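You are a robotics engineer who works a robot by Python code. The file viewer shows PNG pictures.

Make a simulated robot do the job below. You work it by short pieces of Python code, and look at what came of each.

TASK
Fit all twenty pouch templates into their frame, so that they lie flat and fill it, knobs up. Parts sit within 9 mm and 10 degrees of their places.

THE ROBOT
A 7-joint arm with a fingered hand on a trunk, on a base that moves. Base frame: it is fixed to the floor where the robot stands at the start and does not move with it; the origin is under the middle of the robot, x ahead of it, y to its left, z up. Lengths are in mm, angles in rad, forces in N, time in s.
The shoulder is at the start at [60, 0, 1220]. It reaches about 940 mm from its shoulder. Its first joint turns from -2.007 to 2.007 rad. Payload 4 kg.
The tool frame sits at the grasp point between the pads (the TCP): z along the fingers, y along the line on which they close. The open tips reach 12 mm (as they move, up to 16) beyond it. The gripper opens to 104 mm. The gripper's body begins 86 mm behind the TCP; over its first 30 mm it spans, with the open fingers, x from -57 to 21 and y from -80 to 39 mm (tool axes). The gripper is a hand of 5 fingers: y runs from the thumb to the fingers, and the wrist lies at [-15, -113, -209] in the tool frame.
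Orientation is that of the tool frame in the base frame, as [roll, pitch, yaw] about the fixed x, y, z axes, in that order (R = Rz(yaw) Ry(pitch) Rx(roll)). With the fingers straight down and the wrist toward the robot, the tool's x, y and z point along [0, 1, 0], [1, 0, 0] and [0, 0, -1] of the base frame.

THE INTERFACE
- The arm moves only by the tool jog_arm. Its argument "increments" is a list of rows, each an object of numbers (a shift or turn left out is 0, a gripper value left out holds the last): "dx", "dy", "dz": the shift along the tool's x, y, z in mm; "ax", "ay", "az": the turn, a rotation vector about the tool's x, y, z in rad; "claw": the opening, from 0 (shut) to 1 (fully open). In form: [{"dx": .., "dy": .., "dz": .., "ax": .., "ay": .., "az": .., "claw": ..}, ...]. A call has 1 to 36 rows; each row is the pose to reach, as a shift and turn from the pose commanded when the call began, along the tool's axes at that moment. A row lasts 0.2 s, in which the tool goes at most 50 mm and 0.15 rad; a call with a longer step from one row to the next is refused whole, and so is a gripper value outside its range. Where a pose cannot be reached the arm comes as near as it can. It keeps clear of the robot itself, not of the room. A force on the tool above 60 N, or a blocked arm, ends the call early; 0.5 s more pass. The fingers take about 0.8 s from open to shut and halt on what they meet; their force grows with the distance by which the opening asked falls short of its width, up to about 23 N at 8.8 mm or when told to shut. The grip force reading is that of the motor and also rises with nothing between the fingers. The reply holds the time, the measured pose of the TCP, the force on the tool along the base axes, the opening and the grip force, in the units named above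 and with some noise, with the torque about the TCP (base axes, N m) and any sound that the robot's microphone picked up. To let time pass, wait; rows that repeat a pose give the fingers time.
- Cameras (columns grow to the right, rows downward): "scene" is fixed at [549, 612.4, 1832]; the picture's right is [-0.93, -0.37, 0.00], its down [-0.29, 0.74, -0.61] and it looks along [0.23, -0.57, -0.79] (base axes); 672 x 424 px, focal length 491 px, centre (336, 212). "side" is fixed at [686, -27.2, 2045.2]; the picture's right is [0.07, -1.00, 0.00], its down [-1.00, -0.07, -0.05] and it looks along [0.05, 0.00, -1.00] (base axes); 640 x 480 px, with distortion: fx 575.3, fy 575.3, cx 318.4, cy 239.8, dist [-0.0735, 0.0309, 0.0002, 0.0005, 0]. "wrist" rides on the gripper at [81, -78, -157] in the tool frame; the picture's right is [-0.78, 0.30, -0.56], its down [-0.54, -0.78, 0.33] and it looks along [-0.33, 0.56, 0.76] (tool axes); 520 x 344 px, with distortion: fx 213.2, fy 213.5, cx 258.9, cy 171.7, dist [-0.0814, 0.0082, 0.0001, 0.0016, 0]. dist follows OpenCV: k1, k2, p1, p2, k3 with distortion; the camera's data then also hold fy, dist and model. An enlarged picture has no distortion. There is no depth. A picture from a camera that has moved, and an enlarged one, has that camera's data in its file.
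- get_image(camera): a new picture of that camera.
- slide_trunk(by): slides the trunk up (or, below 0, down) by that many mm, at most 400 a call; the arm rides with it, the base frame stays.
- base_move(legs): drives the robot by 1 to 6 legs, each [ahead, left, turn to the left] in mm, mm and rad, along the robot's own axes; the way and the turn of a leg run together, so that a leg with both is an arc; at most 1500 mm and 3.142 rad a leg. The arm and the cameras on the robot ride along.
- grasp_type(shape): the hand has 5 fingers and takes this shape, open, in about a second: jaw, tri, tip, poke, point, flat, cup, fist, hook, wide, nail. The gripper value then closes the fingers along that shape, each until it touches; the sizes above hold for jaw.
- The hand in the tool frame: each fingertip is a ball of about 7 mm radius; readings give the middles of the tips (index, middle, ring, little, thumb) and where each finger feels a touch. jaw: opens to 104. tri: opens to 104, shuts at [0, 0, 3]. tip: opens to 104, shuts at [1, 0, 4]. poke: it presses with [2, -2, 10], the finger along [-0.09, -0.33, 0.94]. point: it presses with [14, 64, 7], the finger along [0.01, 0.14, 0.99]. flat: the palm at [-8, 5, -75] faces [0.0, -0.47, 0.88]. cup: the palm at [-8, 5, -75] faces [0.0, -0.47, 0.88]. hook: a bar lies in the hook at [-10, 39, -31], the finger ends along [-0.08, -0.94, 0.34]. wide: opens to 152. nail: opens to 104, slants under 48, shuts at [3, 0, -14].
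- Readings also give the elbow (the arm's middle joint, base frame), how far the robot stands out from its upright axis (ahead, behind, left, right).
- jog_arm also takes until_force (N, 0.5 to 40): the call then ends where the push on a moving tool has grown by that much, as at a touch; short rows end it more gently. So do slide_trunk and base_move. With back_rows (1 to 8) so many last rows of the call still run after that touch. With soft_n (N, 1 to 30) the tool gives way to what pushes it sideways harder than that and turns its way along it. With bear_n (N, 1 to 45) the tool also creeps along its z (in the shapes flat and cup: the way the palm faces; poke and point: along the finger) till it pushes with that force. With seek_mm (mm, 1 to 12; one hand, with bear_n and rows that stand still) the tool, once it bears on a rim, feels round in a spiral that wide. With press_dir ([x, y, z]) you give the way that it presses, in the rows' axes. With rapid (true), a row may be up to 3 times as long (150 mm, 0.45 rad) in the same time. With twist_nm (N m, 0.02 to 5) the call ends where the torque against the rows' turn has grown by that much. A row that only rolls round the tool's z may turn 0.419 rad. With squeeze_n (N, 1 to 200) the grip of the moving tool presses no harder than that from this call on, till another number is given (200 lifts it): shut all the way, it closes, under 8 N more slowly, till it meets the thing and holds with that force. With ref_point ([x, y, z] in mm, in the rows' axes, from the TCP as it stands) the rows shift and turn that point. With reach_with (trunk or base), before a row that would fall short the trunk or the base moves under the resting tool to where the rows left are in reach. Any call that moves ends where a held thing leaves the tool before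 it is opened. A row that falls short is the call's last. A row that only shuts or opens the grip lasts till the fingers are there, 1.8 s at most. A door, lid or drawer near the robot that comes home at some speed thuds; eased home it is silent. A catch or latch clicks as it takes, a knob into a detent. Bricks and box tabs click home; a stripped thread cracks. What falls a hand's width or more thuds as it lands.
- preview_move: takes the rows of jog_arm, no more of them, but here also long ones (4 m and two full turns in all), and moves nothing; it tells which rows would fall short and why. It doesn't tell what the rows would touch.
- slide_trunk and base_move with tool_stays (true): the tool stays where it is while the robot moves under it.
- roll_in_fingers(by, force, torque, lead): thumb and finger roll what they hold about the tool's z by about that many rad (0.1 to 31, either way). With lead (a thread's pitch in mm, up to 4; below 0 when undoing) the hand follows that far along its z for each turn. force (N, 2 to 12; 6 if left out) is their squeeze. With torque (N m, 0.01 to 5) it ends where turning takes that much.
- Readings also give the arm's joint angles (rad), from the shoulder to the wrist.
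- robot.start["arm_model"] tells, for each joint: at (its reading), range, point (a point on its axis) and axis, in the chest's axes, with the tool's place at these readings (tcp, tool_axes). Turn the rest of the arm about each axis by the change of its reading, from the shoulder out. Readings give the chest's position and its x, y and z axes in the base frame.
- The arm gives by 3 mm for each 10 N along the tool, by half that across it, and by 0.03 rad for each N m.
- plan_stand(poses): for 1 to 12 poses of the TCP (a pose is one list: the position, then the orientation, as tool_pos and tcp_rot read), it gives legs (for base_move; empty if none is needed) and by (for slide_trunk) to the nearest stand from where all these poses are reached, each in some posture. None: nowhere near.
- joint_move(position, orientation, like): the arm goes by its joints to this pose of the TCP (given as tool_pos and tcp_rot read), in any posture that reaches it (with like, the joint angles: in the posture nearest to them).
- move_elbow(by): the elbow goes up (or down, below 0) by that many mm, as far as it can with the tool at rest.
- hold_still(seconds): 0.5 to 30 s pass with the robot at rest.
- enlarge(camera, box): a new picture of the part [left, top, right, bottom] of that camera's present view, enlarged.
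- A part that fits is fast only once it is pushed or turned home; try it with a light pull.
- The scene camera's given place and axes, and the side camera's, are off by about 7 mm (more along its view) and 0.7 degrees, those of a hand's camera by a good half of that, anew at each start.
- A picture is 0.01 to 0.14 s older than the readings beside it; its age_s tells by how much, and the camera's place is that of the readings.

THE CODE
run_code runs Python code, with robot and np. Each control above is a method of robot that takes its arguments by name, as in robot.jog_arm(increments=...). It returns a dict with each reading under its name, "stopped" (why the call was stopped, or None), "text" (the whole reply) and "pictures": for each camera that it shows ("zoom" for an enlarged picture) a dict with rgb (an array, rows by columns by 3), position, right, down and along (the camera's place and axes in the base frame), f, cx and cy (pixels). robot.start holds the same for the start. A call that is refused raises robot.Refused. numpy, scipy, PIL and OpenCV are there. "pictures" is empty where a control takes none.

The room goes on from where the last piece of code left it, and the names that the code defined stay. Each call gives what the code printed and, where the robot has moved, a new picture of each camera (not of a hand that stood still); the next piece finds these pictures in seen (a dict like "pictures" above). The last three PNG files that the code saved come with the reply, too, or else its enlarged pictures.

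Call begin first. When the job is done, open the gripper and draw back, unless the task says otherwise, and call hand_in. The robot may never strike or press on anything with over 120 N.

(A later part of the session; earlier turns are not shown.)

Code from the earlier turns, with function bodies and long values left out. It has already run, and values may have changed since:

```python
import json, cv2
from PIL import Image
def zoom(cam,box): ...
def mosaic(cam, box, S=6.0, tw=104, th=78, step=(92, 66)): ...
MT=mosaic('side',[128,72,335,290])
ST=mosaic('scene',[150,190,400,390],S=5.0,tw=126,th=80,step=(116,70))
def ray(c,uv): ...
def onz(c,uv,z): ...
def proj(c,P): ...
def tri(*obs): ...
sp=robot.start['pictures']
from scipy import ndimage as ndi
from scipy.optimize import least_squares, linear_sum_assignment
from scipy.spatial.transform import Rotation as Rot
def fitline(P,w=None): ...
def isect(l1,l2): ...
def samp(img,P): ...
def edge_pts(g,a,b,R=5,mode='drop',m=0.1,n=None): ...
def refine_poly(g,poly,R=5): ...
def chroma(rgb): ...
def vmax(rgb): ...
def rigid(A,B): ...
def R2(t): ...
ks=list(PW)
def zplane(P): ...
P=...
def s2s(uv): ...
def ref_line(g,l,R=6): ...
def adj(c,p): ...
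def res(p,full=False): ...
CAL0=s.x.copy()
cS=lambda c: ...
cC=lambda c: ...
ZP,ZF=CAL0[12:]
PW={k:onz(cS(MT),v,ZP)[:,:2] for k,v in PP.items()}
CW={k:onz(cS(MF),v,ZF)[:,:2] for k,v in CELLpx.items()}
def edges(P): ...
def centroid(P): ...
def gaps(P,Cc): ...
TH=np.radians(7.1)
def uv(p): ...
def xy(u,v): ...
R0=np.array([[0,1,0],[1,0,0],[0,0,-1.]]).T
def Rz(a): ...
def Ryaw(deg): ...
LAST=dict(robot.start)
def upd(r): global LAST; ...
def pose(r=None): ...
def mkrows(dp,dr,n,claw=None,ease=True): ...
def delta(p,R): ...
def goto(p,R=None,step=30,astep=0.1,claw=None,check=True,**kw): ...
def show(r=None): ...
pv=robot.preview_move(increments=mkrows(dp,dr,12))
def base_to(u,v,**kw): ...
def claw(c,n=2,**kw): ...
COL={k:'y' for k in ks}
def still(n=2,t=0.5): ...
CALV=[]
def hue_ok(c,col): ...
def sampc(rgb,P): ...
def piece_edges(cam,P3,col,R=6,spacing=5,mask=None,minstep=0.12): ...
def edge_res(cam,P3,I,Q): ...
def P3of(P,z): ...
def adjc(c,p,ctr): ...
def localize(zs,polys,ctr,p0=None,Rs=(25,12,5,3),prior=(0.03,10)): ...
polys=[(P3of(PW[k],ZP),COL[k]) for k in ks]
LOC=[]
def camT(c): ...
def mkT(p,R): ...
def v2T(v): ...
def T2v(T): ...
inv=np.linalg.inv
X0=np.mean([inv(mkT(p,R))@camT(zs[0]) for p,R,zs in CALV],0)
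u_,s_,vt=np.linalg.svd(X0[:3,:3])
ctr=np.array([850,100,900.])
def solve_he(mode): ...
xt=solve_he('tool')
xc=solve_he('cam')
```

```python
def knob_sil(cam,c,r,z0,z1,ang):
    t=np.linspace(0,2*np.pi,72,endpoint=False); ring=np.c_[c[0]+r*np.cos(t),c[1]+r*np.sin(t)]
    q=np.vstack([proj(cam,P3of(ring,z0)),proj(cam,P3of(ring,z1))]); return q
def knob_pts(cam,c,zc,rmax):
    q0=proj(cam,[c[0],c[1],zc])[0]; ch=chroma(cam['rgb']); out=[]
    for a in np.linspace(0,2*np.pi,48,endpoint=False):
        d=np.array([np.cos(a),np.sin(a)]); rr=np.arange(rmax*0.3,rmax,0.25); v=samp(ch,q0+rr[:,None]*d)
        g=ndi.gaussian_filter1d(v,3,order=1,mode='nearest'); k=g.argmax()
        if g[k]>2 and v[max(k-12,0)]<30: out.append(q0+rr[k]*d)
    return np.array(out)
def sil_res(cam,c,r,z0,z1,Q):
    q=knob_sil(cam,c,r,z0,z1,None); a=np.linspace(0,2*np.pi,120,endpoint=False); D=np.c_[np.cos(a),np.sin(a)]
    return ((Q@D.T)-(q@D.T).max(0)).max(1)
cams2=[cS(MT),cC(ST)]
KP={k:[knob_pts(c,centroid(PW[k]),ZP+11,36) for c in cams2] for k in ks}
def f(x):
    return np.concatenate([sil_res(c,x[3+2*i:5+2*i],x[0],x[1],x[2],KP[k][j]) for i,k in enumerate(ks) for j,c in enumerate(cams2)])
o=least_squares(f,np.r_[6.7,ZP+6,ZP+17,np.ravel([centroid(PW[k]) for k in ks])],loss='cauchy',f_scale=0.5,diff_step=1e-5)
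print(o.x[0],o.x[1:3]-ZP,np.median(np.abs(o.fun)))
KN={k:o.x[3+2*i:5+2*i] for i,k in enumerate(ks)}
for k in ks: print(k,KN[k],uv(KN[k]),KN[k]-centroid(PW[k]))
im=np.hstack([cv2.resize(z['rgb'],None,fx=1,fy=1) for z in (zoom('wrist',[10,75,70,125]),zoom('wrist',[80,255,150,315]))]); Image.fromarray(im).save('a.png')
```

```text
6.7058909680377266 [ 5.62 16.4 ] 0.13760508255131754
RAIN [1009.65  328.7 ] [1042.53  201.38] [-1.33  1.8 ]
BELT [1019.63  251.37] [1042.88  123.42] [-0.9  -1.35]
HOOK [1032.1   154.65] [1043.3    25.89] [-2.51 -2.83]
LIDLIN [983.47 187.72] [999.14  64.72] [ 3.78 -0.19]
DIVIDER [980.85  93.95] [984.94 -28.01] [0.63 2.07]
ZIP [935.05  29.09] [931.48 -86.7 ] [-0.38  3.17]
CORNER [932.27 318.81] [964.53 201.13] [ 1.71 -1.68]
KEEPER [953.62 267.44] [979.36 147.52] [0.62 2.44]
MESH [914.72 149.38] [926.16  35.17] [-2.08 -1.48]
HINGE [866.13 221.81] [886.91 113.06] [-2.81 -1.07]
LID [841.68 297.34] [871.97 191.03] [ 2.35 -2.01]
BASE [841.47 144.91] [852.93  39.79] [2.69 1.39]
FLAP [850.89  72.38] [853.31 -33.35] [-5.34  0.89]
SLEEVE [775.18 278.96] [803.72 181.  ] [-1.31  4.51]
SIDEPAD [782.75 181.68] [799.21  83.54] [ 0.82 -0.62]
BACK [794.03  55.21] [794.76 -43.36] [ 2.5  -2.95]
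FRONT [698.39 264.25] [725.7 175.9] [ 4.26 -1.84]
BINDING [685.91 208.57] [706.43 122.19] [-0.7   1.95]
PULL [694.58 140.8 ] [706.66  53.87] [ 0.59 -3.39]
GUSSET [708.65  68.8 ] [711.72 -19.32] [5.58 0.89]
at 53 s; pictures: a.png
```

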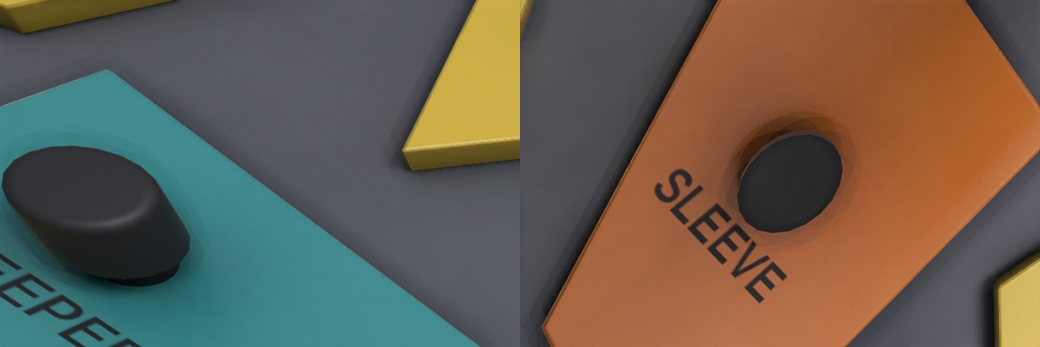

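```python
XH=X0@v2T((xt[6:12]+np.r_[xc[6:9]*0+xt[6:9],xc[9:12]])/2)
MODEL={k:PW[k]-KN[k] for k in ks}           # polygon about the knob, at its tray heading
STATE={k:dict(p=KN[k].copy(),th=0.,z=ZP,where='tray') for k in ks}
def poly_of(k,st=None):
    st=st or STATE[k]; return P3of(MODEL[k]@R2(st['th']).T+st['p'],st['z'])
def setcam(z,T):
    c=dict(z); c['right'],c['down'],c['along'],c['position']=T[:3,0],T[:3,1],T[:3,2],T[:3,3]; return c
OFF=mkT([-6,-4,12.8],np.eye(3))
def toolT(): return mkT(*pose())
def look(boxes=([130,135,340,275],[20,40,340,344]),Rs=(14,6,3),skip=()):
    global OFF,TV,ZS
    zs=[zoom('wrist',b) for b in boxes]
    Tt=OFF@toolT(); zs=[setcam(z,Tt@XH) for z in zs]
    pl=[(poly_of(k),COL[k]) for k in ks if STATE[k]['where']!='hand' and k not in skip]
    p,e,n=localize(zs,pl,Tt[:3,3],Rs=Rs)
    ZS=[adjc(z,p,Tt[:3,3]) for z in zs]
    TV=camT(ZS[0])@inv(XH); OFF=TV@inv(toolT())
    return TV,e,n
def yaw_of(T): return np.degrees(np.arctan2(T[1,1],T[0,1])-TH)
def mgoto(p,yw,**kw):
    T=inv(OFF)@mkT(p,Ryaw(yw)); return goto(T[:3,3],T[:3,:3],**kw)
def rel(Ttarget,step=8,astep=0.05,claw=None,**kw):
    D=T2v(inv(TV)@Ttarget); n=int(max(1,np.ceil(np.linalg.norm(D[3:])/step),np.ceil(np.linalg.norm(D[:3])/astep)))
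    return upd(robot.jog_arm(increments=mkrows(D[3:],D[:3],n,claw),**kw))
def terr(Tt):
    return np.r_[uv(TV[:3,3]-Tt[:3,3]),TV[2,3]-Tt[2,3],np.degrees(Rot.from_matrix(TV[:3,:3]@Tt[:3,:3].T).as_rotvec())]
k='BACK'
Tt=mkT([*KN[k],ZP+15+25],Ryaw(0))
mgoto([*KN[k],ZP+70],0,claw=0.3); mgoto(Tt[:3,3],0); still(1)
for i in range(4):
    T,e,n=look(); print(terr(Tt),e,n,LAST['tool_pos'])
    if i<3: rel(Tt); still(1)
def draw(c,tips=True,extra=()):
    im=c['rgb'].copy()
    for k in ks:
        if STATE[k]['where']=='hand': continue
        P=poly_of(k)
        if ((P-c['position'])@c['along']).min()>30: cv2.polylines(im,[np.int32(proj(c,P)*16)],True,(255,0,255),1,cv2.LINE_AA,4)
    for P in extra: cv2.polylines(im,[np.int32(proj(c,P)*16)],True,(0,0,255),1,cv2.LINE_AA,4)
    if tips:
        for t in np.array(LAST['fingertips'])[[0,4]]:
            P=TV[:3,:3]@t+TV[:3,3]; q=proj(c,P)[0]; r=7*c['f']/((P-c['position'])@c['along'])
            cv2.circle(im,tuple(np.int32(q*16)),int(r*16),(255,0,0),1,cv2.LINE_AA,4)
    return im
def szoom(cam,P,half=40):
    c=(cS if cam=='side' else cC)(sp[cam]); q=proj(c,P)[0]; H,W=c['rgb'].shape[:2]; hw=half*W/H
    x0=int(np.clip(q[0]-hw,0,W-2*hw)); y0=int(np.clip(q[1]-half,0,H-2*half))
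    return (cS if cam=='side' else cC)(zoom(cam,[x0,y0,x0+2*hw,y0+2*half]))
z=setcam(zoom('wrist',[195,165,300,250]),TV@XH)
Image.fromarray(draw(z)).save('a.png'); Image.fromarray(draw(szoom('scene',TV[:3,3],30))).save('b.png'); print(LAST['fingertips'])
```

```text
[ 1.46  0.56 -0.71 -0.14 -0.06 -0.57] 0.15507735510026777 437 [800.0, 58.2, 922.5]
[ 0.45  0.67 -0.42  0.31  0.18 -0.07] 0.15346559226275414 442 [799.8, 59.2, 920.9]
[-0.2  -0.65 -0.06 -0.2   0.05 -0.07] 0.14846664747589422 439 [798.9, 57.5, 923.1]
[-0.26  0.5   0.23 -0.04 -0.36  0.43] 0.1516124074323315 443 [800.0, 58.5, 923.3]
[[0.7, 23.2, 3.4], [-8.7, -4.2, -46.2], [-25.3, -7.2, -54.8], [-36.4, -6.9, -61.4], [0.0, -22.7, 3.1]]
at 61 s; pictures: scene, wrist, side, a.png, b.png
```

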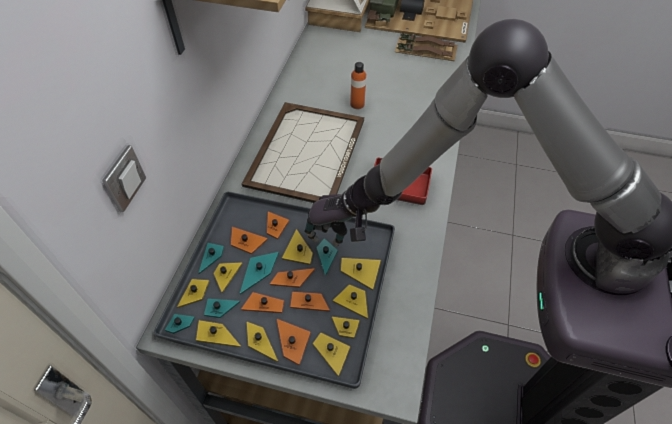

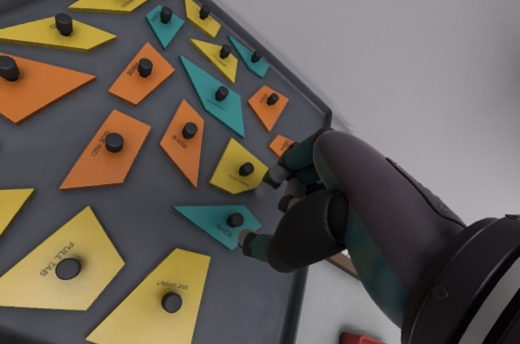

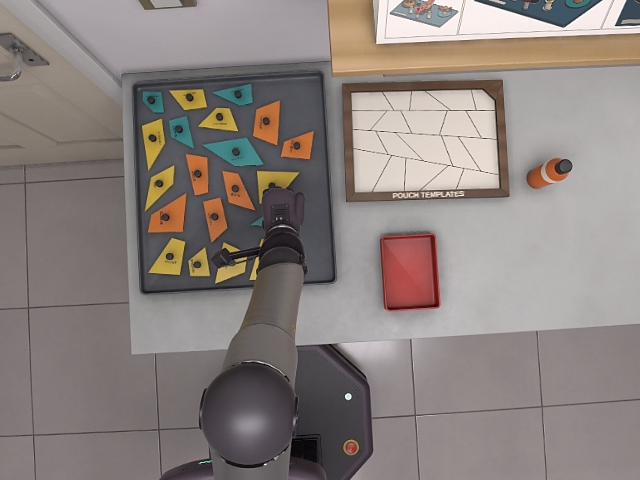

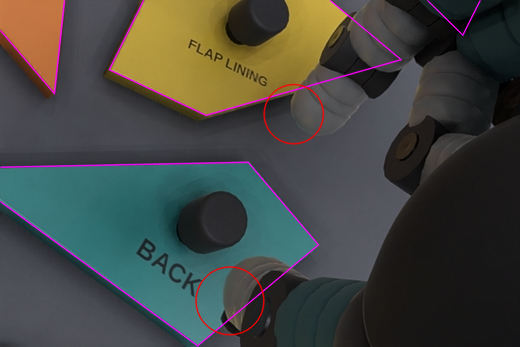

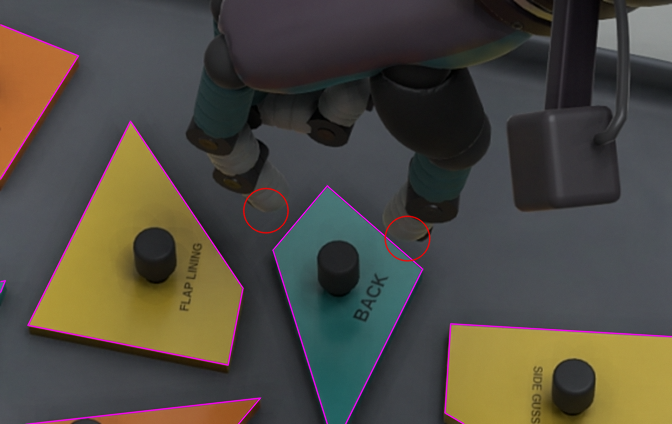

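```python
XH=mkT([0,0,5.5],np.eye(3))@XH
def jog(rows,**kw): return upd(robot.jog_arm(increments=rows,**kw))
def rep(tag):
    T,e,n=look(Rs=(8,3)); print(tag.ljust(12),terr(Tt),LAST['tool_pos'],LAST['tcp_rot'])
rep('start')
still(1); rep('still')
still(1,2); rep('still')
for i in range(2): jog([dict(dx=0)]); still(1); rep('zero')
for i in range(2): claw(0.3+0.05*(i%2==0)); still(1); rep('claw')
for i in range(3): jog([dict(dx=0.3)]); still(1); rep('dx.3')
for i in range(3): jog([dict(dz=-2)]); still(1); rep('dz-2')
for i in range(3): jog([dict(dz=2)]); still(1); rep('dz+2')
for b in (5,-5,5,-5): upd(robot.slide_trunk(by=b)); still(1); rep('trunk%d'%b)
```

```text
start        [-0.3   0.5   5.73 -0.04 -0.36  0.43] [800.0, 58.5, 923.3] [3.135, 0.002, 1.708]
still        [-0.25  0.5   5.74 -0.04 -0.36  0.43] [800.1, 58.5, 923.3] [3.135, 0.002, 1.708]
still        [-0.25  0.49  5.75 -0.04 -0.36  0.43] [800.1, 58.5, 923.3] [3.135, 0.002, 1.708]
zero         [-0.25  0.49  5.74 -0.04 -0.36  0.43] [800.1, 58.5, 923.3] [3.135, 0.002, 1.708]
zero         [-0.25  0.5   5.74 -0.03 -0.36  0.43] [800.1, 58.5, 923.3] [3.135, 0.002, 1.708]
claw         [-0.25  0.49  5.75 -0.04 -0.36  0.43] [800.1, 58.5, 923.3] [3.135, 0.002, 1.708]
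claw         [-0.25  0.5   5.75 -0.04 -0.37  0.43] [800.1, 58.5, 923.3] [3.135, 0.002, 1.708]
dx.3         [-0.26  0.5   5.76 -0.04 -0.36  0.43] [800.1, 58.5, 923.3] [3.135, 0.002, 1.708]
dx.3         [-0.25  0.49  5.74 -0.04 -0.36  0.43] [800.1, 58.5, 923.3] [3.135, 0.002, 1.708]
dx.3         [-0.5   1.58  6.1  -0.05 -0.35  0.43] [799.1, 60.0, 924.1] [3.135, 0.002, 1.708]
dz-2         [-0.27  1.11  8.35 -0.04 -0.36  0.43] [798.2, 59.2, 925.5] [3.135, 0.002, 1.708]
dz-2         [-0.26  1.24  9.66 -0.04 -0.38  0.43] [799.5, 59.7, 926.8] [3.135, 0.002, 1.708]
dz-2         [-0.18  1.36 12.15 -0.05 -0.37  0.43] [798.9, 59.7, 929.8] [3.135, 0.002, 1.708]
dz+2         [-0.17  1.5  10.47 -0.04 -0.37  0.43] [798.8, 59.8, 928.3] [3.135, 0.002, 1.708]
dz+2         [-0.18  1.62  7.8  -0.05 -0.37  0.43] [798.2, 59.5, 925.2] [3.136, 0.002, 1.707]
dz+2         [ 0.08  0.78  6.17 -0.06 -0.36  0.43] [799.1, 58.5, 924.0] [3.135, 0.0, 1.709]
trunk5       [ 0.17  1.07 10.85 -0.03 -0.37  0.43] [798.6, 59.4, 928.5] [3.135, 0.0, 1.709]
trunk-5      [ 0.2   1.2   6.27 -0.04 -0.37  0.43] [799.3, 59.6, 922.9] [3.135, 0.0, 1.709]
trunk5       [ 0.24  1.35 10.59 -0.04 -0.37  0.44] [799.3, 59.7, 927.5] [3.135, 0.0, 1.709]
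trunk-5      [ 0.21  1.49  5.82 -0.04 -0.36  0.43] [799.7, 59.3, 922.2] [3.135, 0.0, 1.709]
at 82 s; pictures: scene, wrist, side, 204_zoom.png, 207_zoom.png, 208_zoom.png
```

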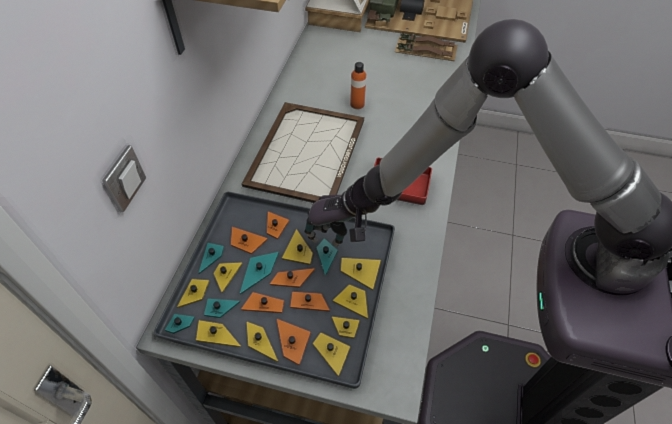

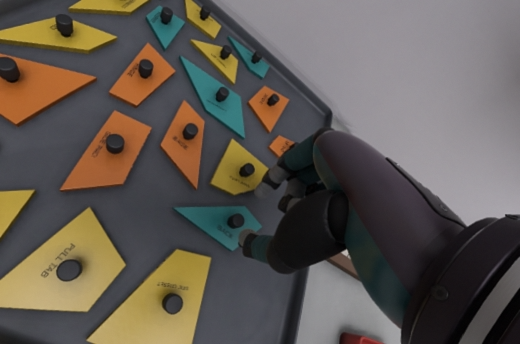

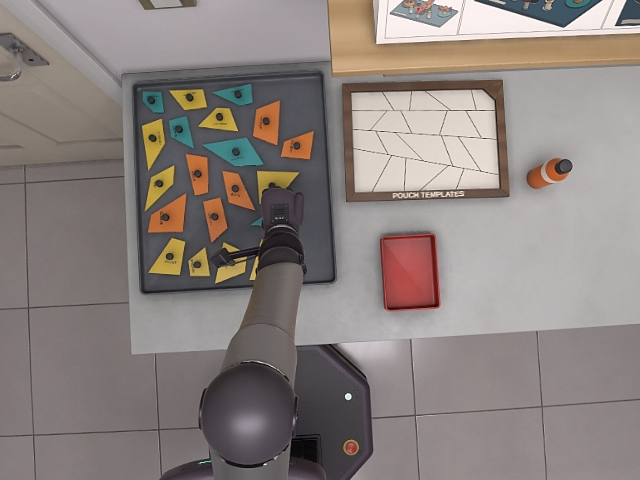

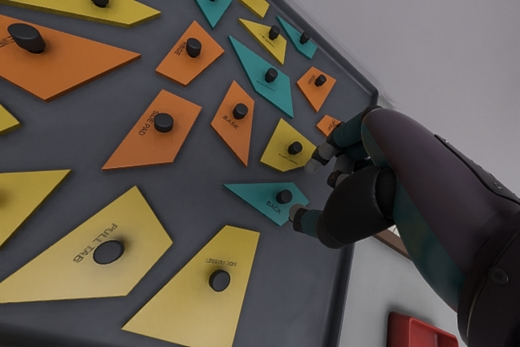

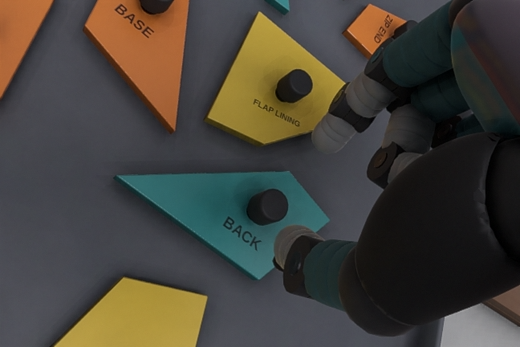

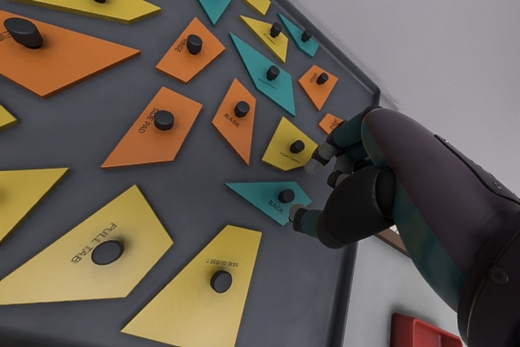

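```python
k='GUSSET'
mgoto([*KN['BACK'],ZP+65],0); mgoto([*KN[k],ZP+60],0); still(1); look()
Tt=mkT([*KN[k],ZP+24],Ryaw(0)); rel(Tt); still(1); rep('hover')
r=jog([dict(dz=float(d)) for d in np.arange(1,17.1,1)],until_force=2.0); print(r['text'])
still(1); rep('touch'); print(TV[2,3]-ZP,LAST['force'],LAST['fingertips'])
z=setcam(zoom('wrist',[195,165,300,250]),TV@XH)
Image.fromarray(draw(z)).save('a.png'); Image.fromarray(draw(szoom('scene',TV[:3,3],30))).save('b.png')
```

```text
hover        [ 1.11 -0.11  0.63 -0.16 -0.25 -0.06] [712.0, 72.6, 900.9] [3.138, 0.0, 1.7]
time: 90.2
tool_pos: [711.0, 71.5, 884.3]
tcp_rot: [3.138, 0.0, 1.7]
force: [0.4, -0.1, 0.3]
moment: [0.02, 0.01, 0.01]
width: 30.2
finger_force: 0.1
shape: tip
fingertips: [[-0.2, 22.5, 4.2], [-8.7, -4.2, -46.2], [-25.3, -7.2, -54.8], [-36.1, -8.6, -62.0], [0.4, -22.2, 2.2]]
joint angles: [-0.03, 0.897, -0.138, 2.103, -0.248, -0.52, 0.229]
elbow: [546.6, 73.5, 1435.7]
joints allow a turn about the tool's z of: [3.84, -5.934]
trunk travel left (down, up): [-800.0, 190.0]
robot x, y, heading: [216.4, 26.5, 0.127]
stands out: [545.0, 276.0, 276.0, 276.0]
chest position: [216.7, 28.0, 1220.2]
chest axes: [[0.9924, 0.1228, -0.0016], [-0.1228, 0.9924, -0.0006], [0.0015, 0.0008, 1.0]]
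touch        [  0.26  -0.11 -15.71  -0.11  -0.25  -0.06] [711.0, 71.5, 884.3] [3.138, 0.0, 1.7]
8.291529661253549 [0.4, 0.2, -1.0] [[-0.2, 22.5, 4.2], [-8.7, -4.2, -46.2], [-25.3, -7.2, -54.8], [-36.1, -8.6, -62.0], [0.4, -22.2, 2.2]]
at 91 s; pictures: scene, wrist, side, a.png, b.png
```

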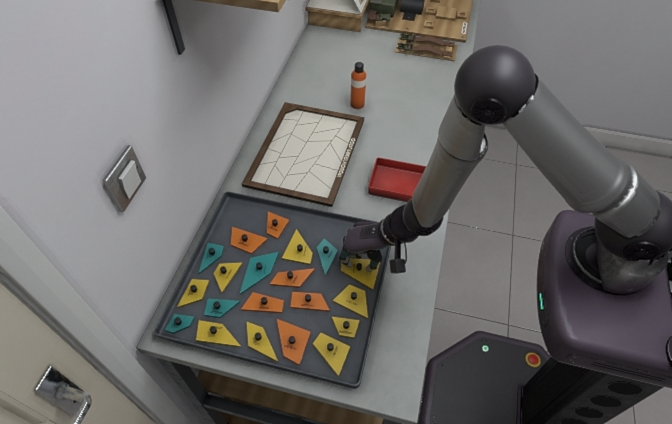

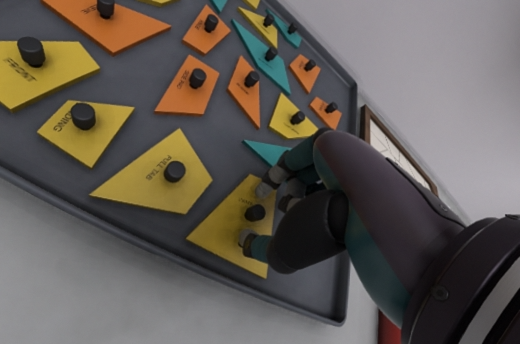

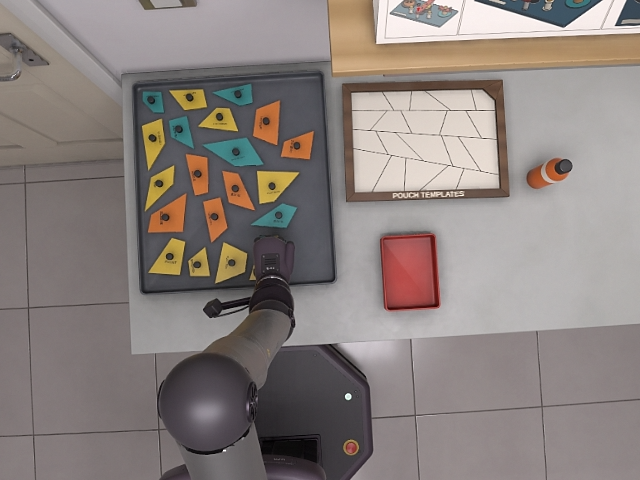

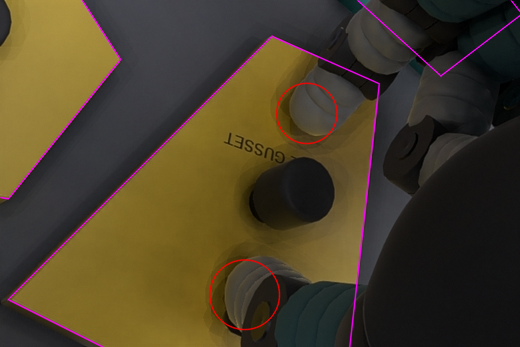

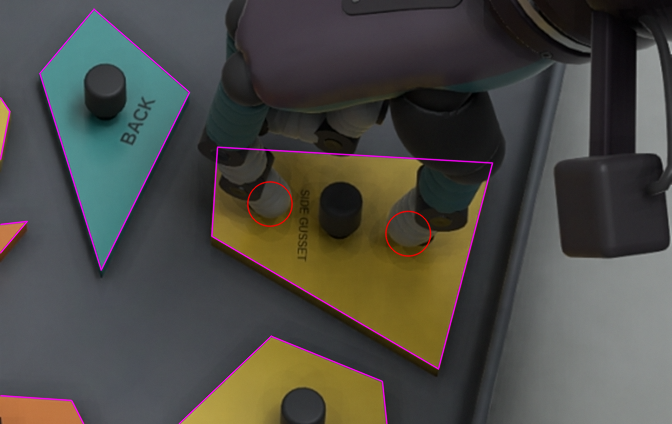

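```python
r=jog([dict(dz=float(d)) for d in np.arange(0.5,7.1,0.5)],until_force=2.0); print(r['text'])
still(1,1); rep('touch'); print(TV[2,3]-ZP,LAST['force'],LAST['fingertips'])
z=setcam(zoom('wrist',[195,165,300,250]),TV@XH)
Image.fromarray(draw(z)).save('a.png'); Image.fromarray(draw(szoom('scene',TV[:3,3],30))).save('b.png')
```

```text
STOPPED: stopped in row 6: the force on the tool changed by as much as was asked; the commanded pose now lies on the row's line, as far along as the tool got
time: 92.5
tool_pos: [713.0, 72.0, 882.7]
tcp_rot: [3.138, 0.0, 1.7]
force: [0.3, -0.7, 0.2]
moment: [-0.01, 0.0, 0.0]
width: 32.8
finger_force: 0.1
shape: tip
fingertips: [[-0.6, 22.2, 4.3], [-8.7, -4.2, -46.2], [-25.3, -7.2, -54.8], [-36.1, -8.6, -62.0], [0.4, -22.2, 2.2]]
joint angles: [-0.028, 0.902, -0.136, 2.1, -0.248, -0.524, 0.229]
elbow: [546.9, 74.0, 1437.5]
joints allow a turn about the tool's z of: [3.84, -5.934]
trunk travel left (down, up): [-800.0, 190.0]
robot x, y, heading: [216.4, 26.5, 0.127]
stands out: [546.0, 276.0, 276.0, 276.0]
chest position: [216.7, 28.0, 1220.1]
chest axes: [[0.9924, 0.1228, -0.0016], [-0.1228, 0.9924, -0.0006], [0.0015, 0.0008, 1.0]]
stopped in row 6: the force on the tool changed by as much as was asked; the commanded pose now lies on the row's line, as far along as the tool got
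touch        [  0.53  -0.53 -17.28  -0.09  -0.25  -0.06] [713.1, 72.0, 882.9] [3.138, 0.0, 1.7]
6.720998241319876 [0.1, -0.5, 0.2] [[0.1, 22.0, 3.2], [-8.7, -4.2, -46.2], [-25.3, -7.2, -54.8], [-36.1, -8.6, -62.0], [0.4, -22.2, 2.2]]
at 93 s; pictures: scene, wrist, side, a.png, b.png
```

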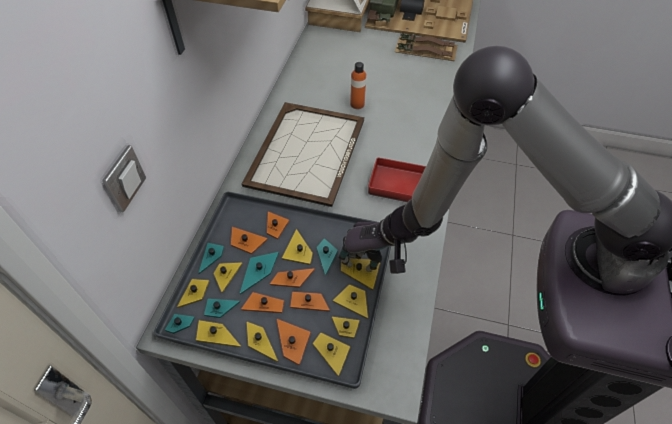

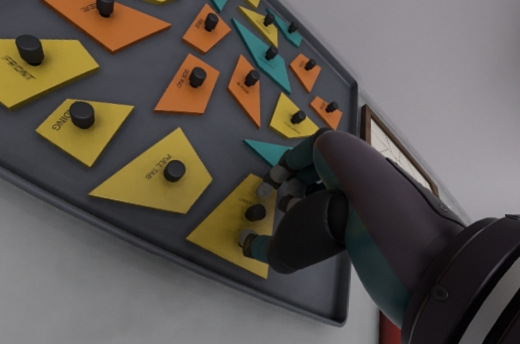

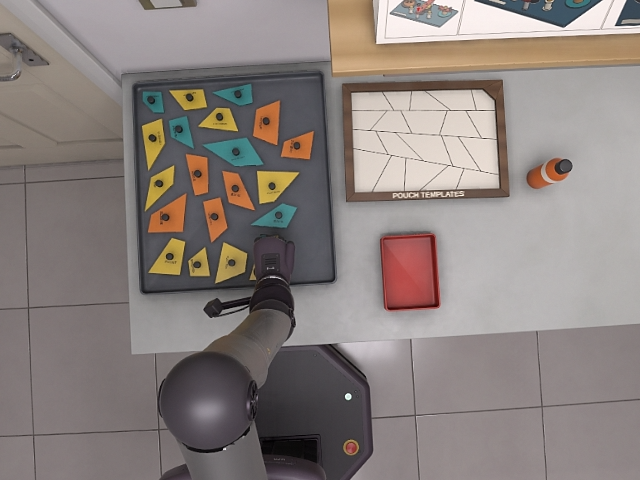

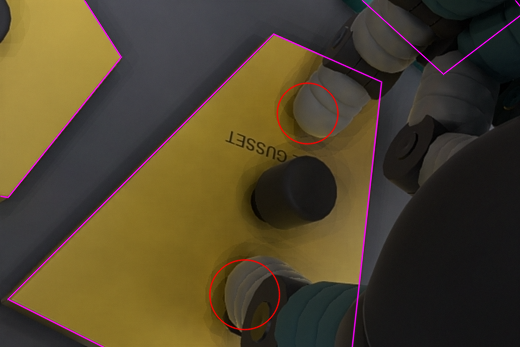

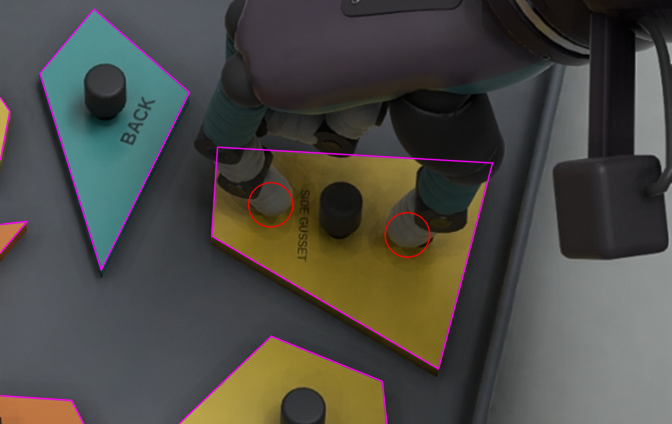

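```python
SC=1.028; c_old=np.array([850,100,ZP]); c_new=np.array([857,104.4,872.])
def S3(p): return c_new+SC*(np.asarray(p)-c_old)
def S2(p): return c_new[:2]+SC*(np.asarray(p)-c_old[:2])
def _sim(c): c=dict(c); c['position']=S3(c['position']); return c
cS=lambda c:_sim(adj(c,CAL0[:6])); cC=lambda c:_sim(adj(c,CAL0[6:12]))
ZF=S3([0,0,ZF])[2]; ZP=872.
PW={k:S2(v) for k,v in PW.items()}; CW={k:S2(v) for k,v in CW.items()}; KN={k:S2(v) for k,v in KN.items()}
MODEL={k:PW[k]-KN[k] for k in ks}; STATE={k:dict(p=KN[k].copy(),th=0.,z=ZP,where='tray') for k in ks}
XH=mkT([0,0,4.0],np.eye(3))@XH; XH[:3,3]*=SC; print(XH,ZF)
OFF=np.eye(4)
jog([dict(dz=-2.5),dict(dz=-5)]); still(1)
Tt=mkT([*KN[k],ZP+15.5],Ryaw(0)); look(); rep('pre')
rel(Tt); still(1); rep('pre')
r=jog([dict(claw=0.2),dict(claw=0.1),dict(claw=0.0),dict(claw=0.0)],squeeze_n=8); print(r['text'])
still(1); T,e,n=look(skip=[k]); print(terr(Tt),LAST['force'])
z=setcam(zoom('wrist',[180,150,320,265]),TV@XH)
Image.fromarray(draw(z)).save('a.png'); Image.fromarray(draw(szoom('scene',TV[:3,3],30))).save('b.png')
```

```text
[[  -0.78   -0.53   -0.33   78.74]
 [   0.29   -0.78    0.56  -74.23]
 [  -0.56    0.33    0.76 -153.7 ]
 [   0.      0.      0.      1.  ]] 870.2707199929066
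pre          [ 0.67 -0.6  -0.07 -0.13 -0.26 -0.05] [713.4, 71.7, 886.2] [3.138, 0.0, 1.7]
pre          [-0.49  0.31  0.43 -0.13 -0.26 -0.06] [710.8, 73.3, 887.8] [3.138, 0.0, 1.7]
time: 98.6
tool_pos: [710.8, 73.3, 887.7]
tcp_rot: [3.138, 0.0, 1.7]
force: [-0.7, 0.1, -0.4]
mean force: [0.04, -0.12, 0.01]
moment: [0.02, 0.03, -0.03]
width: 12.3
finger_force: 8.0
shape: tip
fingertips: [[2.0, 11.9, 3.9], [-8.8, -4.2, -56.8], [-25.3, -6.4, -64.0], [-35.6, -7.8, -68.9], [-0.1, -12.3, 2.7]]
touch: [[0.8, 6.4, 3.5], -, -, -, [1.0, -6.3, 2.7]]
joint angles: [-0.03, 0.887, -0.136, 2.108, -0.248, -0.517, 0.229]
elbow: [542.9, 75.0, 1441.4]
joints allow a turn about the tool's z of: [3.84, -5.934]
trunk travel left (down, up): [-800.0, 190.0]
robot x, y, heading: [216.4, 26.5, 0.127]
stands out: [540.0, 276.0, 276.0, 276.0]
chest position: [216.7, 28.0, 1220.2]
chest axes: [[0.9924, 0.1228, -0.0016], [-0.1228, 0.9924, -0.0006], [0.0015, 0.0008, 1.0]]
[-0.68  0.3   0.62 -0.19 -0.23 -0.11] [-0.6, -0.4, -0.6]
at 99 s; pictures: scene, wrist, side, a.png, b.png
```

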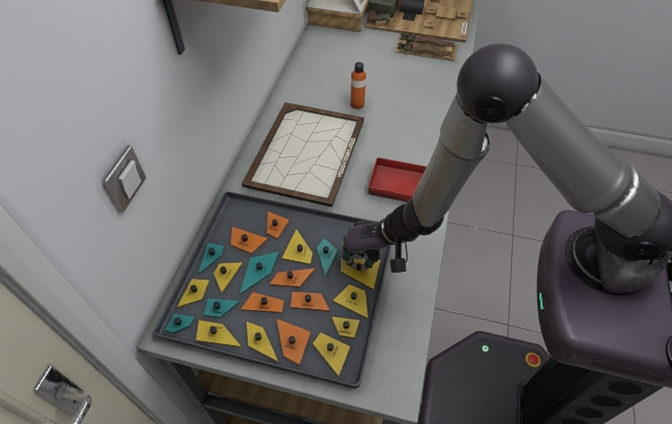

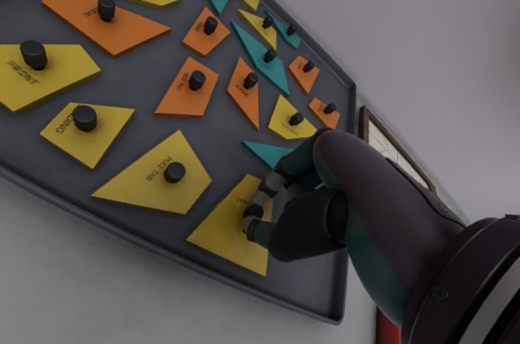

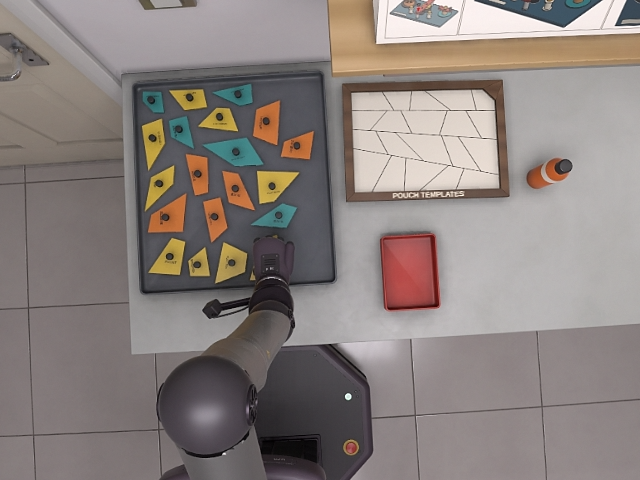

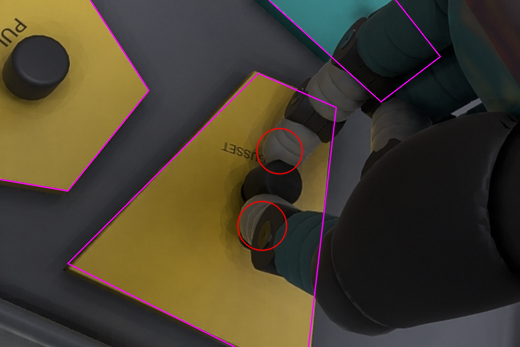

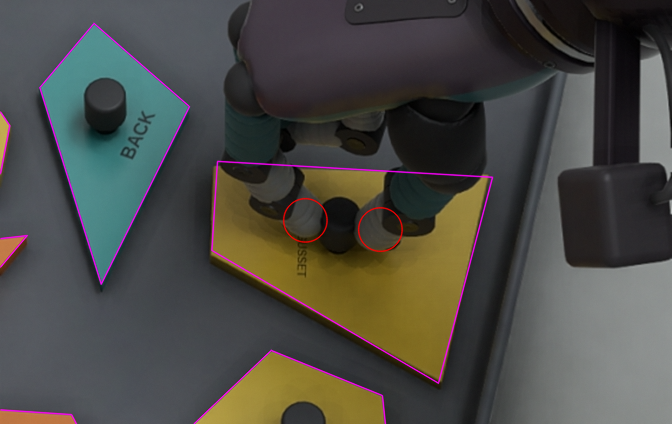

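```python
from matplotlib.path import Path
def normxy(c,Q): return np.c_[(Q[:,0]-c['cx'])/c['f'],(Q[:,1]-c['cy'])/c['f']]
hp=normxy(z,np.array([(251,150),(278,95),(322,50),(348,10),(395,-12)],float))
hp2=normxy(z,np.array([(400,343),(345,332),(296,296),(249,276),(232,238),(234,185),(250,163)],float))
wr=sp['wrist']; 
def rawn(pts):
    K=np.array([[wr['f'],0,wr['cx']],[0,wr['fy'],wr['cy']],[0,0,1]]); return cv2.undistortPoints(np.array(pts,float)[:,None,:],K,np.array(wr['dist']))[:,0,:]
HANDP=np.vstack([hp,rawn([(328,124),(373,138),(452,205),(520,208),(520,344),(398,344),(400,322),(345,257),(290,267)]),hp2]); HPATH=Path(HANDP)
def hmask(c,Q): return ~HPATH.contains_points(normxy(c,Q))
def hue_ok(c,col):
    r,g,b=c[...,0],c[...,1],c[...,2]; mx=c.max(-1)
    if col=='y': return (r>=g-3)&(g>0.70*r)&(b<0.72*g)&(mx>45)
    if col=='o': return (r>g)&(g<0.72*r)&(g>0.3*r)&(b<0.62*r)&(mx>50)
    if col=='t': return (g>r*1.3)&(np.abs(g-b)<0.2*g)&(mx>36)
def localize(zs,polys,ctr,p0=None,Rs=(25,12,5,3),prior=(0.03,10),lines=()):
    p=np.zeros(6) if p0 is None else p0.copy()
    for z in zs: z['fl']=[z['rgb'][...,i].astype(np.float32) for i in range(3)]
    for R in Rs:
        obs=[(z,P3,*piece_edges(adjc(z,p,ctr),P3,col,R=R,spacing=10,mask=hmask)) for z in zs for P3,col in polys]
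        obs=[o for o in obs if len(o[2])]
        lob=[(z,)+line_obs(adjc(z,p,ctr),lines,R) for z in zs] if len(lines) else []
        lob=[o for o in lob if len(o[1])]
        f=lambda p: np.concatenate([edge_res(adjc(z,p,ctr),P3,I,Q) for z,P3,I,Q in obs]+[line_res(adjc(z,p,ctr),A,B,Q) for z,A,B,Q in lob]+[p[:3]/prior[0],p[3:]/prior[1]])
        o=least_squares(f,p,loss='cauchy',f_scale=max(0.4,R/6),x_scale=[.01]*3+[2]*3); p=o.x
    return p,np.median(np.abs(o.fun)),len(o.fun)
def pieceT(k,st=None):
    st=st or STATE[k]; return mkT([*st['p'],st['z']],Rz(st['th']))
def app(T,P): return P@T[:3,:3].T+T[:3,3]
KC=mkT([0,0,11.5],np.eye(3))
def fit_piece(k,T0,cams,Rs=(10,5,3),prior=(0.05,0.05,0.1,3,3,3),masks=None):
    M=P3of(MODEL[k],0); x=np.zeros(6); pr=np.array(prior,float)
    Tf=lambda x: T0@KC@v2T(x)@inv(KC)
    masks=masks or [hmask]*len(cams)
    for R in Rs:
        obs=[(c,*piece_edges(c,app(Tf(x),M),COL[k],R=R,spacing=4,mask=m)) for c,m in zip(cams,masks)]
        f=lambda x: np.concatenate([edge_res(c,app(Tf(x),M),I,Q) for c,I,Q in obs if len(I)]+[x/pr*0.5])
        o=least_squares(f,x,loss='cauchy',f_scale=max(0.4,R/6),x_scale=[.01]*3+[1]*3); x=o.x
    cov=inv(o.jac.T@o.jac)*0.3**2
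    return Tf(x),np.median(np.abs(o.fun)),[np.bincount(I,minlength=len(M)) for c,I,Q in obs],np.sqrt(np.diag(cov))*([57.3]*3+[1]*3),obs
def pv(T): 
    r=Rot.from_matrix(T[:3,:3]).as_euler('ZYX',degrees=True); return np.r_[T[:3,3],r[0],r[2],r[1]]
HB=[165,140,325,280]
G=inv(TV)@pieceT(k); STATE[k]['where']='hand'
def test_hand(tag):
    global G
    look(); zw=setcam(zoom('wrist',HB),TV@XH); zs_=szoom('scene',TV[:3,3],35)
    T1=fit_piece(k,TV@G,[zw]); T2=fit_piece(k,T1[0],[zw,zs_],masks=[hmask,None])
    Fl=mkT([0,0,0],R0)
    print(tag,'w ',pv(Fl@inv(TV)@T1[0]),T1[1:4]); print(tag,'ws',pv(Fl@inv(TV)@T2[0]),T2[1:4]); G=inv(TV)@T2[0]
    return zw,zs_
test_hand('down')
jog([dict(dz=-4),dict(dz=-12),dict(dz=-25),dict(dz=-35)]); still(1); print(LAST['width'],LAST['finger_force'])
a,b=test_hand('up')
mgoto(TV[:3,3],45); still(1); a2,b2=test_hand('45')
P=app(TV@G,P3of(MODEL[k],0))
Image.fromarray(draw(a2,extra=[P])).save('a.png'); Image.fromarray(draw(b2,extra=[P])).save('b.png')
```

```text
Traceback (most recent call last):
  File "code21", line 2, in <module>
    from matplotlib.path import Path
ModuleNotFoundError: No module named 'matplotlib'
at 99 s; pictures: none, as the robot has not moved
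```

```python
def normxy(c,Q): return np.c_[(Q[:,0]-c['cx'])/c['f'],(Q[:,1]-c['cy'])/c['f']]
hp=normxy(z,np.array([(251,150),(278,95),(322,50),(348,10),(395,-12)],float))
hp2=normxy(z,np.array([(400,343),(345,332),(296,296),(249,276),(232,238),(234,185),(250,163)],float))
wr=sp['wrist']; 
def rawn(pts):
    K=np.array([[wr['f'],0,wr['cx']],[0,wr['fy'],wr['cy']],[0,0,1]]); return cv2.undistortPoints(np.array(pts,float)[:,None,:],K,np.array(wr['dist']))[:,0,:]
HANDP=np.vstack([hp,rawn([(328,124),(373,138),(452,205),(520,208),(520,344),(398,344),(400,322),(345,257),(290,267)]),hp2])
HM=np.zeros((2000,2000),np.uint8); cv2.fillPoly(HM,[np.int32(HANDP*600+1000)],1)
def hmask(c,Q):
    n=np.clip(np.int32(normxy(c,Q)*600+1000),0,1999); return HM[n[:,1],n[:,0]]==0
def hue_ok(c,col):
    r,g,b=c[...,0],c[...,1],c[...,2]; mx=c.max(-1)
    if col=='y': return (r>=g-3)&(g>0.70*r)&(b<0.72*g)&(mx>45)
    if col=='o': return (r>g)&(g<0.72*r)&(g>0.3*r)&(b<0.62*r)&(mx>50)
    if col=='t': return (g>r*1.3)&(np.abs(g-b)<0.2*g)&(mx>36)
def localize(zs,polys,ctr,p0=None,Rs=(25,12,5,3),prior=(0.03,10),lines=()):
    p=np.zeros(6) if p0 is None else p0.copy()
    for z in zs: z['fl']=[z['rgb'][...,i].astype(np.float32) for i in range(3)]
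    for R in Rs:
        obs=[(z,P3,*piece_edges(adjc(z,p,ctr),P3,col,R=R,spacing=10,mask=hmask)) for z in zs for P3,col in polys]
        obs=[o for o in obs if len(o[2])]
        lob=[(z,)+line_obs(adjc(z,p,ctr),lines,R) for z in zs] if len(lines) else []
        lob=[o for o in lob if len(o[1])]
        f=lambda p: np.concatenate([edge_res(adjc(z,p,ctr),P3,I,Q) for z,P3,I,Q in obs]+[line_res(adjc(z,p,ctr),A,B,Q) for z,A,B,Q in lob]+[p[:3]/prior[0],p[3:]/prior[1]])
        o=least_squares(f,p,loss='cauchy',f_scale=max(0.4,R/6),x_scale=[.01]*3+[2]*3); p=o.x
    return p,np.median(np.abs(o.fun)),len(o.fun)
def pieceT(k,st=None):
    st=st or STATE[k]; return mkT([*st['p'],st['z']],Rz(st['th']))
def app(T,P): return P@T[:3,:3].T+T[:3,3]
KC=mkT([0,0,11.5],np.eye(3))
def fit_piece(k,T0,cams,Rs=(10,5,3),prior=(0.05,0.05,0.1,3,3,3),masks=None):
    M=P3of(MODEL[k],0); x=np.zeros(6); pr=np.array(prior,float)
    Tf=lambda x: T0@KC@v2T(x)@inv(KC)
    masks=masks or [hmask]*len(cams)
    for R in Rs:
        obs=[(c,*piece_edges(c,app(Tf(x),M),COL[k],R=R,spacing=4,mask=m)) for c,m in zip(cams,masks)]
        f=lambda x: np.concatenate([edge_res(c,app(Tf(x),M),I,Q) for c,I,Q in obs if len(I)]+[x/pr*0.5])
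        o=least_squares(f,x,loss='cauchy',f_scale=max(0.4,R/6),x_scale=[.01]*3+[1]*3); x=o.x
    cov=inv(o.jac.T@o.jac)*0.3**2
    return Tf(x),np.median(np.abs(o.fun)),[np.bincount(I,minlength=len(M)) for c,I,Q in obs],np.sqrt(np.diag(cov))*([57.3]*3+[1]*3),obs
def pv(T): 
    r=Rot.from_matrix(T[:3,:3]).as_euler('ZYX',degrees=True); return np.r_[T[:3,3],r[0],r[2],r[1]]
HB=[165,140,325,280]
G=inv(TV)@pieceT(k); STATE[k]['where']='hand'
def test_hand(tag):
    global G
    look(); zw=setcam(zoom('wrist',HB),TV@XH); zs_=szoom('scene',TV[:3,3],35)
    T1=fit_piece(k,TV@G,[zw]); T2=fit_piece(k,T1[0],[zw,zs_],masks=[hmask,None])
    Fl=mkT([0,0,0],R0)
    print(tag,'w ',pv(Fl@inv(TV)@T1[0]),T1[1:4]); print(tag,'ws',pv(Fl@inv(TV)@T2[0]),T2[1:4]); G=inv(TV)@T2[0]
    return zw,zs_
test_hand('down')
jog([dict(dz=-4),dict(dz=-12),dict(dz=-25),dict(dz=-35)]); still(1); print(LAST['width'],LAST['finger_force'])
a,b=test_hand('up')
mgoto(TV[:3,3],45); still(1); a2,b2=test_hand('45')
P=app(TV@G,P3of(MODEL[k],0))
Image.fromarray(draw(a2,extra=[P])).save('a.png'); Image.fromarray(draw(b2,extra=[P])).save('b.png')
```

```text
down w  [  0.58   0.3  -15.48  -5.47   0.36   0.25] (np.float64(0.04711835279164944), [array([ 7, 12, 53, 55])], array([0.15, 0.14, 0.03, 0.03, 0.03, 0.14]))
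down ws [  0.94   0.04 -16.58  -5.3    0.3   -0.26] (np.float64(0.1169350208034654), [array([ 7, 12, 53, 55]), array([19, 19, 45, 56])], array([0.07, 0.09, 0.03, 0.02, 0.03, 0.06]))
12.4 7.8
up w  [  0.55   0.18 -15.72  -5.09   0.82   0.25] (np.float64(0.10901036559149802), [array([ 7, 12, 53, 53])], array([0.16, 0.15, 0.03, 0.03, 0.03, 0.15]))
up ws [  0.47   0.24 -15.96  -5.06   0.89   0.93] (np.float64(0.18703660795684485), [array([ 7, 12, 53, 54]), array([19, 20, 45, 14])], array([0.1 , 0.11, 0.03, 0.02, 0.03, 0.1 ]))
45 w  [  0.47   0.8  -15.58  -6.72   0.63   0.2 ] (np.float64(0.10567773190196306), [array([ 7, 13, 50, 52])], array([0.21, 0.19, 0.04, 0.04, 0.05, 0.17]))
45 ws [  0.58   0.74 -16.07  -6.58   0.58   0.33] (np.float64(0.17860846392173713), [array([ 7, 13, 51, 51]), array([11, 29, 32, 58])], array([0.06, 0.07, 0.03, 0.02, 0.03, 0.05]))
at 104 s; pictures: scene, wrist, side, a.png, b.png
```

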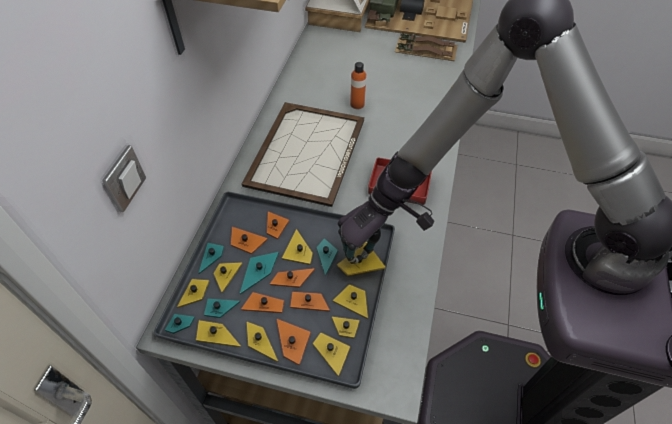

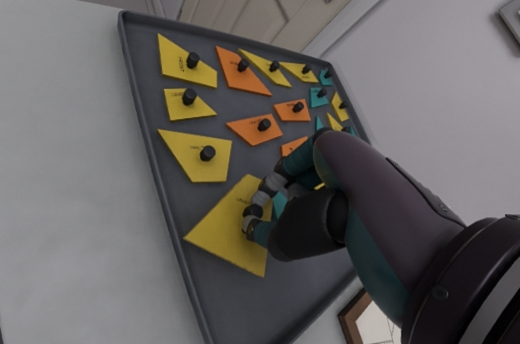

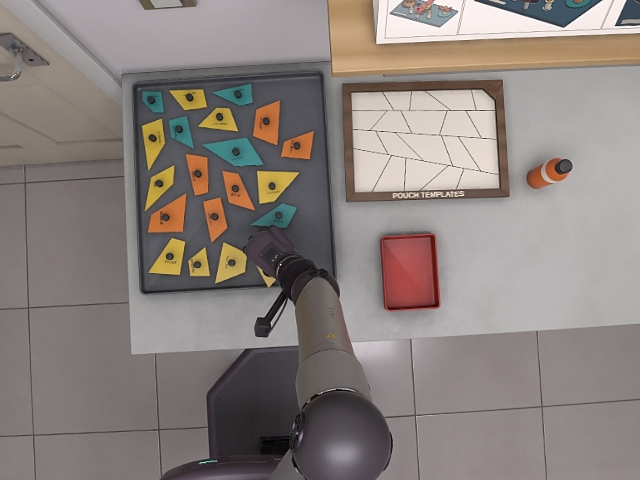

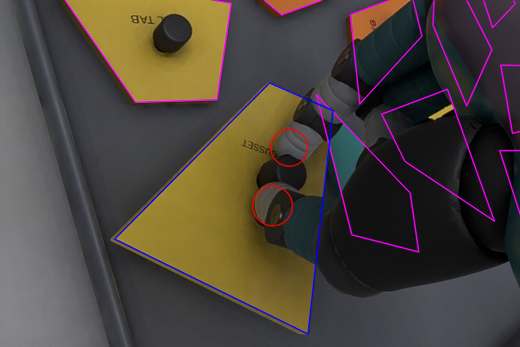

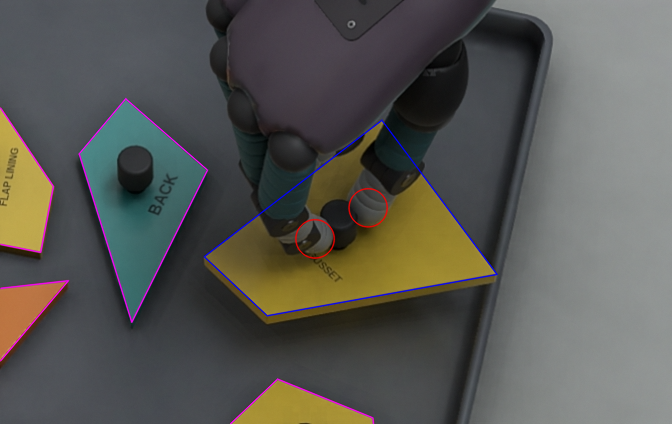

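```python
TRAY=onz(cS(MT),[(78,122),(1160,52),(1228,1238),(120,1308)],ZP-4)[:,:2]; print(uv(TRAY))
def sep(A,B):
    return max(max(((B[None]-A[:,None])*edges(A)[:,None]).sum(2).min(1)),max(((A[None]-B[:,None])*edges(B)[:,None]).sum(2).min(1)))
def clearance(k,p,th):
    P=MODEL[k]@R2(th).T+p
    c=-(((P[None]-TRAY[:,None])*edges(TRAY)[:,None]).sum(2)).max()
    for j in ks:
        if j!=k and STATE[j]['where']=='tray' and np.linalg.norm(STATE[j]['p']-p)<160: c=min(c,sep(P,poly_of(j)[:,:2]))
    return c
def find_spot(k,th,pref,umax=860,need=12):
    best=None
    for u in np.arange(690,umax,8):
        for v in np.arange(-130,220,8):
            d=np.hypot(u-pref[0],v-pref[1])
            if best is not None and d>=best[0]: continue
            if clearance(k,xy(u,v),th)>need: best=(d,u,v)
    return best
def measure(k,scene=True,prior=(0.03,0.03,0.1,3,3,2)):
    global G,TP,ZW,ZSC,FIT
    look(); ZW=setcam(zoom('wrist',HB),TV@XH)
    FIT=fit_piece(k,TV@G,[ZW],prior=prior)
    if scene:
        ZSC=szoom('scene',TV[:3,3],35); FIT=fit_piece(k,FIT[0],[ZW,ZSC],masks=[hmask,None],Rs=(5,3),prior=prior)
    TP=FIT[0]; G=inv(TV)@TP; return TP
def wrap(a): return (a+np.pi)%(2*np.pi)-np.pi
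def perr(p,th,z):
    v=pv(TP); return np.r_[uv(v[:2]-p),v[2]-z,np.degrees(wrap(np.radians(v[3])-th)),v[4:]]
def shift(duv=(0,0),dz=0,dyaw=0,n=None,about=None,tilt=(0,0),pre=None,**kw):
    R=TV[:3,:3]; Rw=Rot.from_rotvec(np.radians([tilt[0],tilt[1],dyaw]))
    d=np.r_[xy(*duv),dz]
    if about is not None: d=d+Rw.apply(TV[:3,3]-about)-(TV[:3,3]-about)
    dp=R.T@d; dr=R.T@Rw.as_rotvec()
    n=n or int(max(1,np.ceil(np.linalg.norm(dp)/6),np.ceil(np.linalg.norm(dr)/0.04)))
    return jog((pre or [])+mkrows(dp,dr,n),**kw)
th=np.radians(95); sp_=find_spot(k,th,(730,-70)); print(sp_)
p=xy(*sp_[1:]); print(clearance(k,p,th))
T=mkT([*p,ZP+35],Rz(th))@inv(G); T=inv(OFF)@mkT(T[:3,3],Ryaw(yaw_of(T)))
dp,dr=delta(T[:3,3],T[:3,:3]); print(robot.preview_move(increments=mkrows(dp,dr,12))['text'])
goto(T[:3,3],T[:3,:3],astep=0.06); still(1); show(); measure(k); print(perr(p,th,ZP),FIT[1:4])
```

```text
[[1079.56  237.4 ]
 [1083.1  -138.08]
 [ 671.7  -137.61]
 [ 669.61  239.33]]
(np.float64(4.0), np.int64(730), np.int64(-74))
18.326338329641683
every row is in reach
fingertips at the last pose, as now bent (base frame): [[730.0, 27.0, 918.0], [744.0, 16.0, 981.0], [760.0, 17.0, 987.0], [773.0, 18.0, 993.0], [736.0, 4.0, 919.0]]
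t 108.4 pos [734.7  15.7 922.4] uv [731.01 -75.23] rot [3.14, -0.009, -2.93] F [-0.5, -0.2, -0.7] w 12.3 ff 8.4 q [0.384, 1.007, 0.021, 1.466, -2.508, -1.087, 0.691] elb [561.1, -43.2, 1405.5] base [216.4, 26.5, 0.127]
[-0.13  0.33 34.96 -0.43  1.76  0.69] (np.float64(0.2779170494959208), [array([ 7, 14, 53, 54]), array([22, 32, 18, 48])], array([0.07, 0.05, 0.04, 0.02, 0.02, 0.03]))
at 108 s; pictures: scene, wrist, side, 271_zoom.png, 272_zoom.png, 273_zoom.png
```

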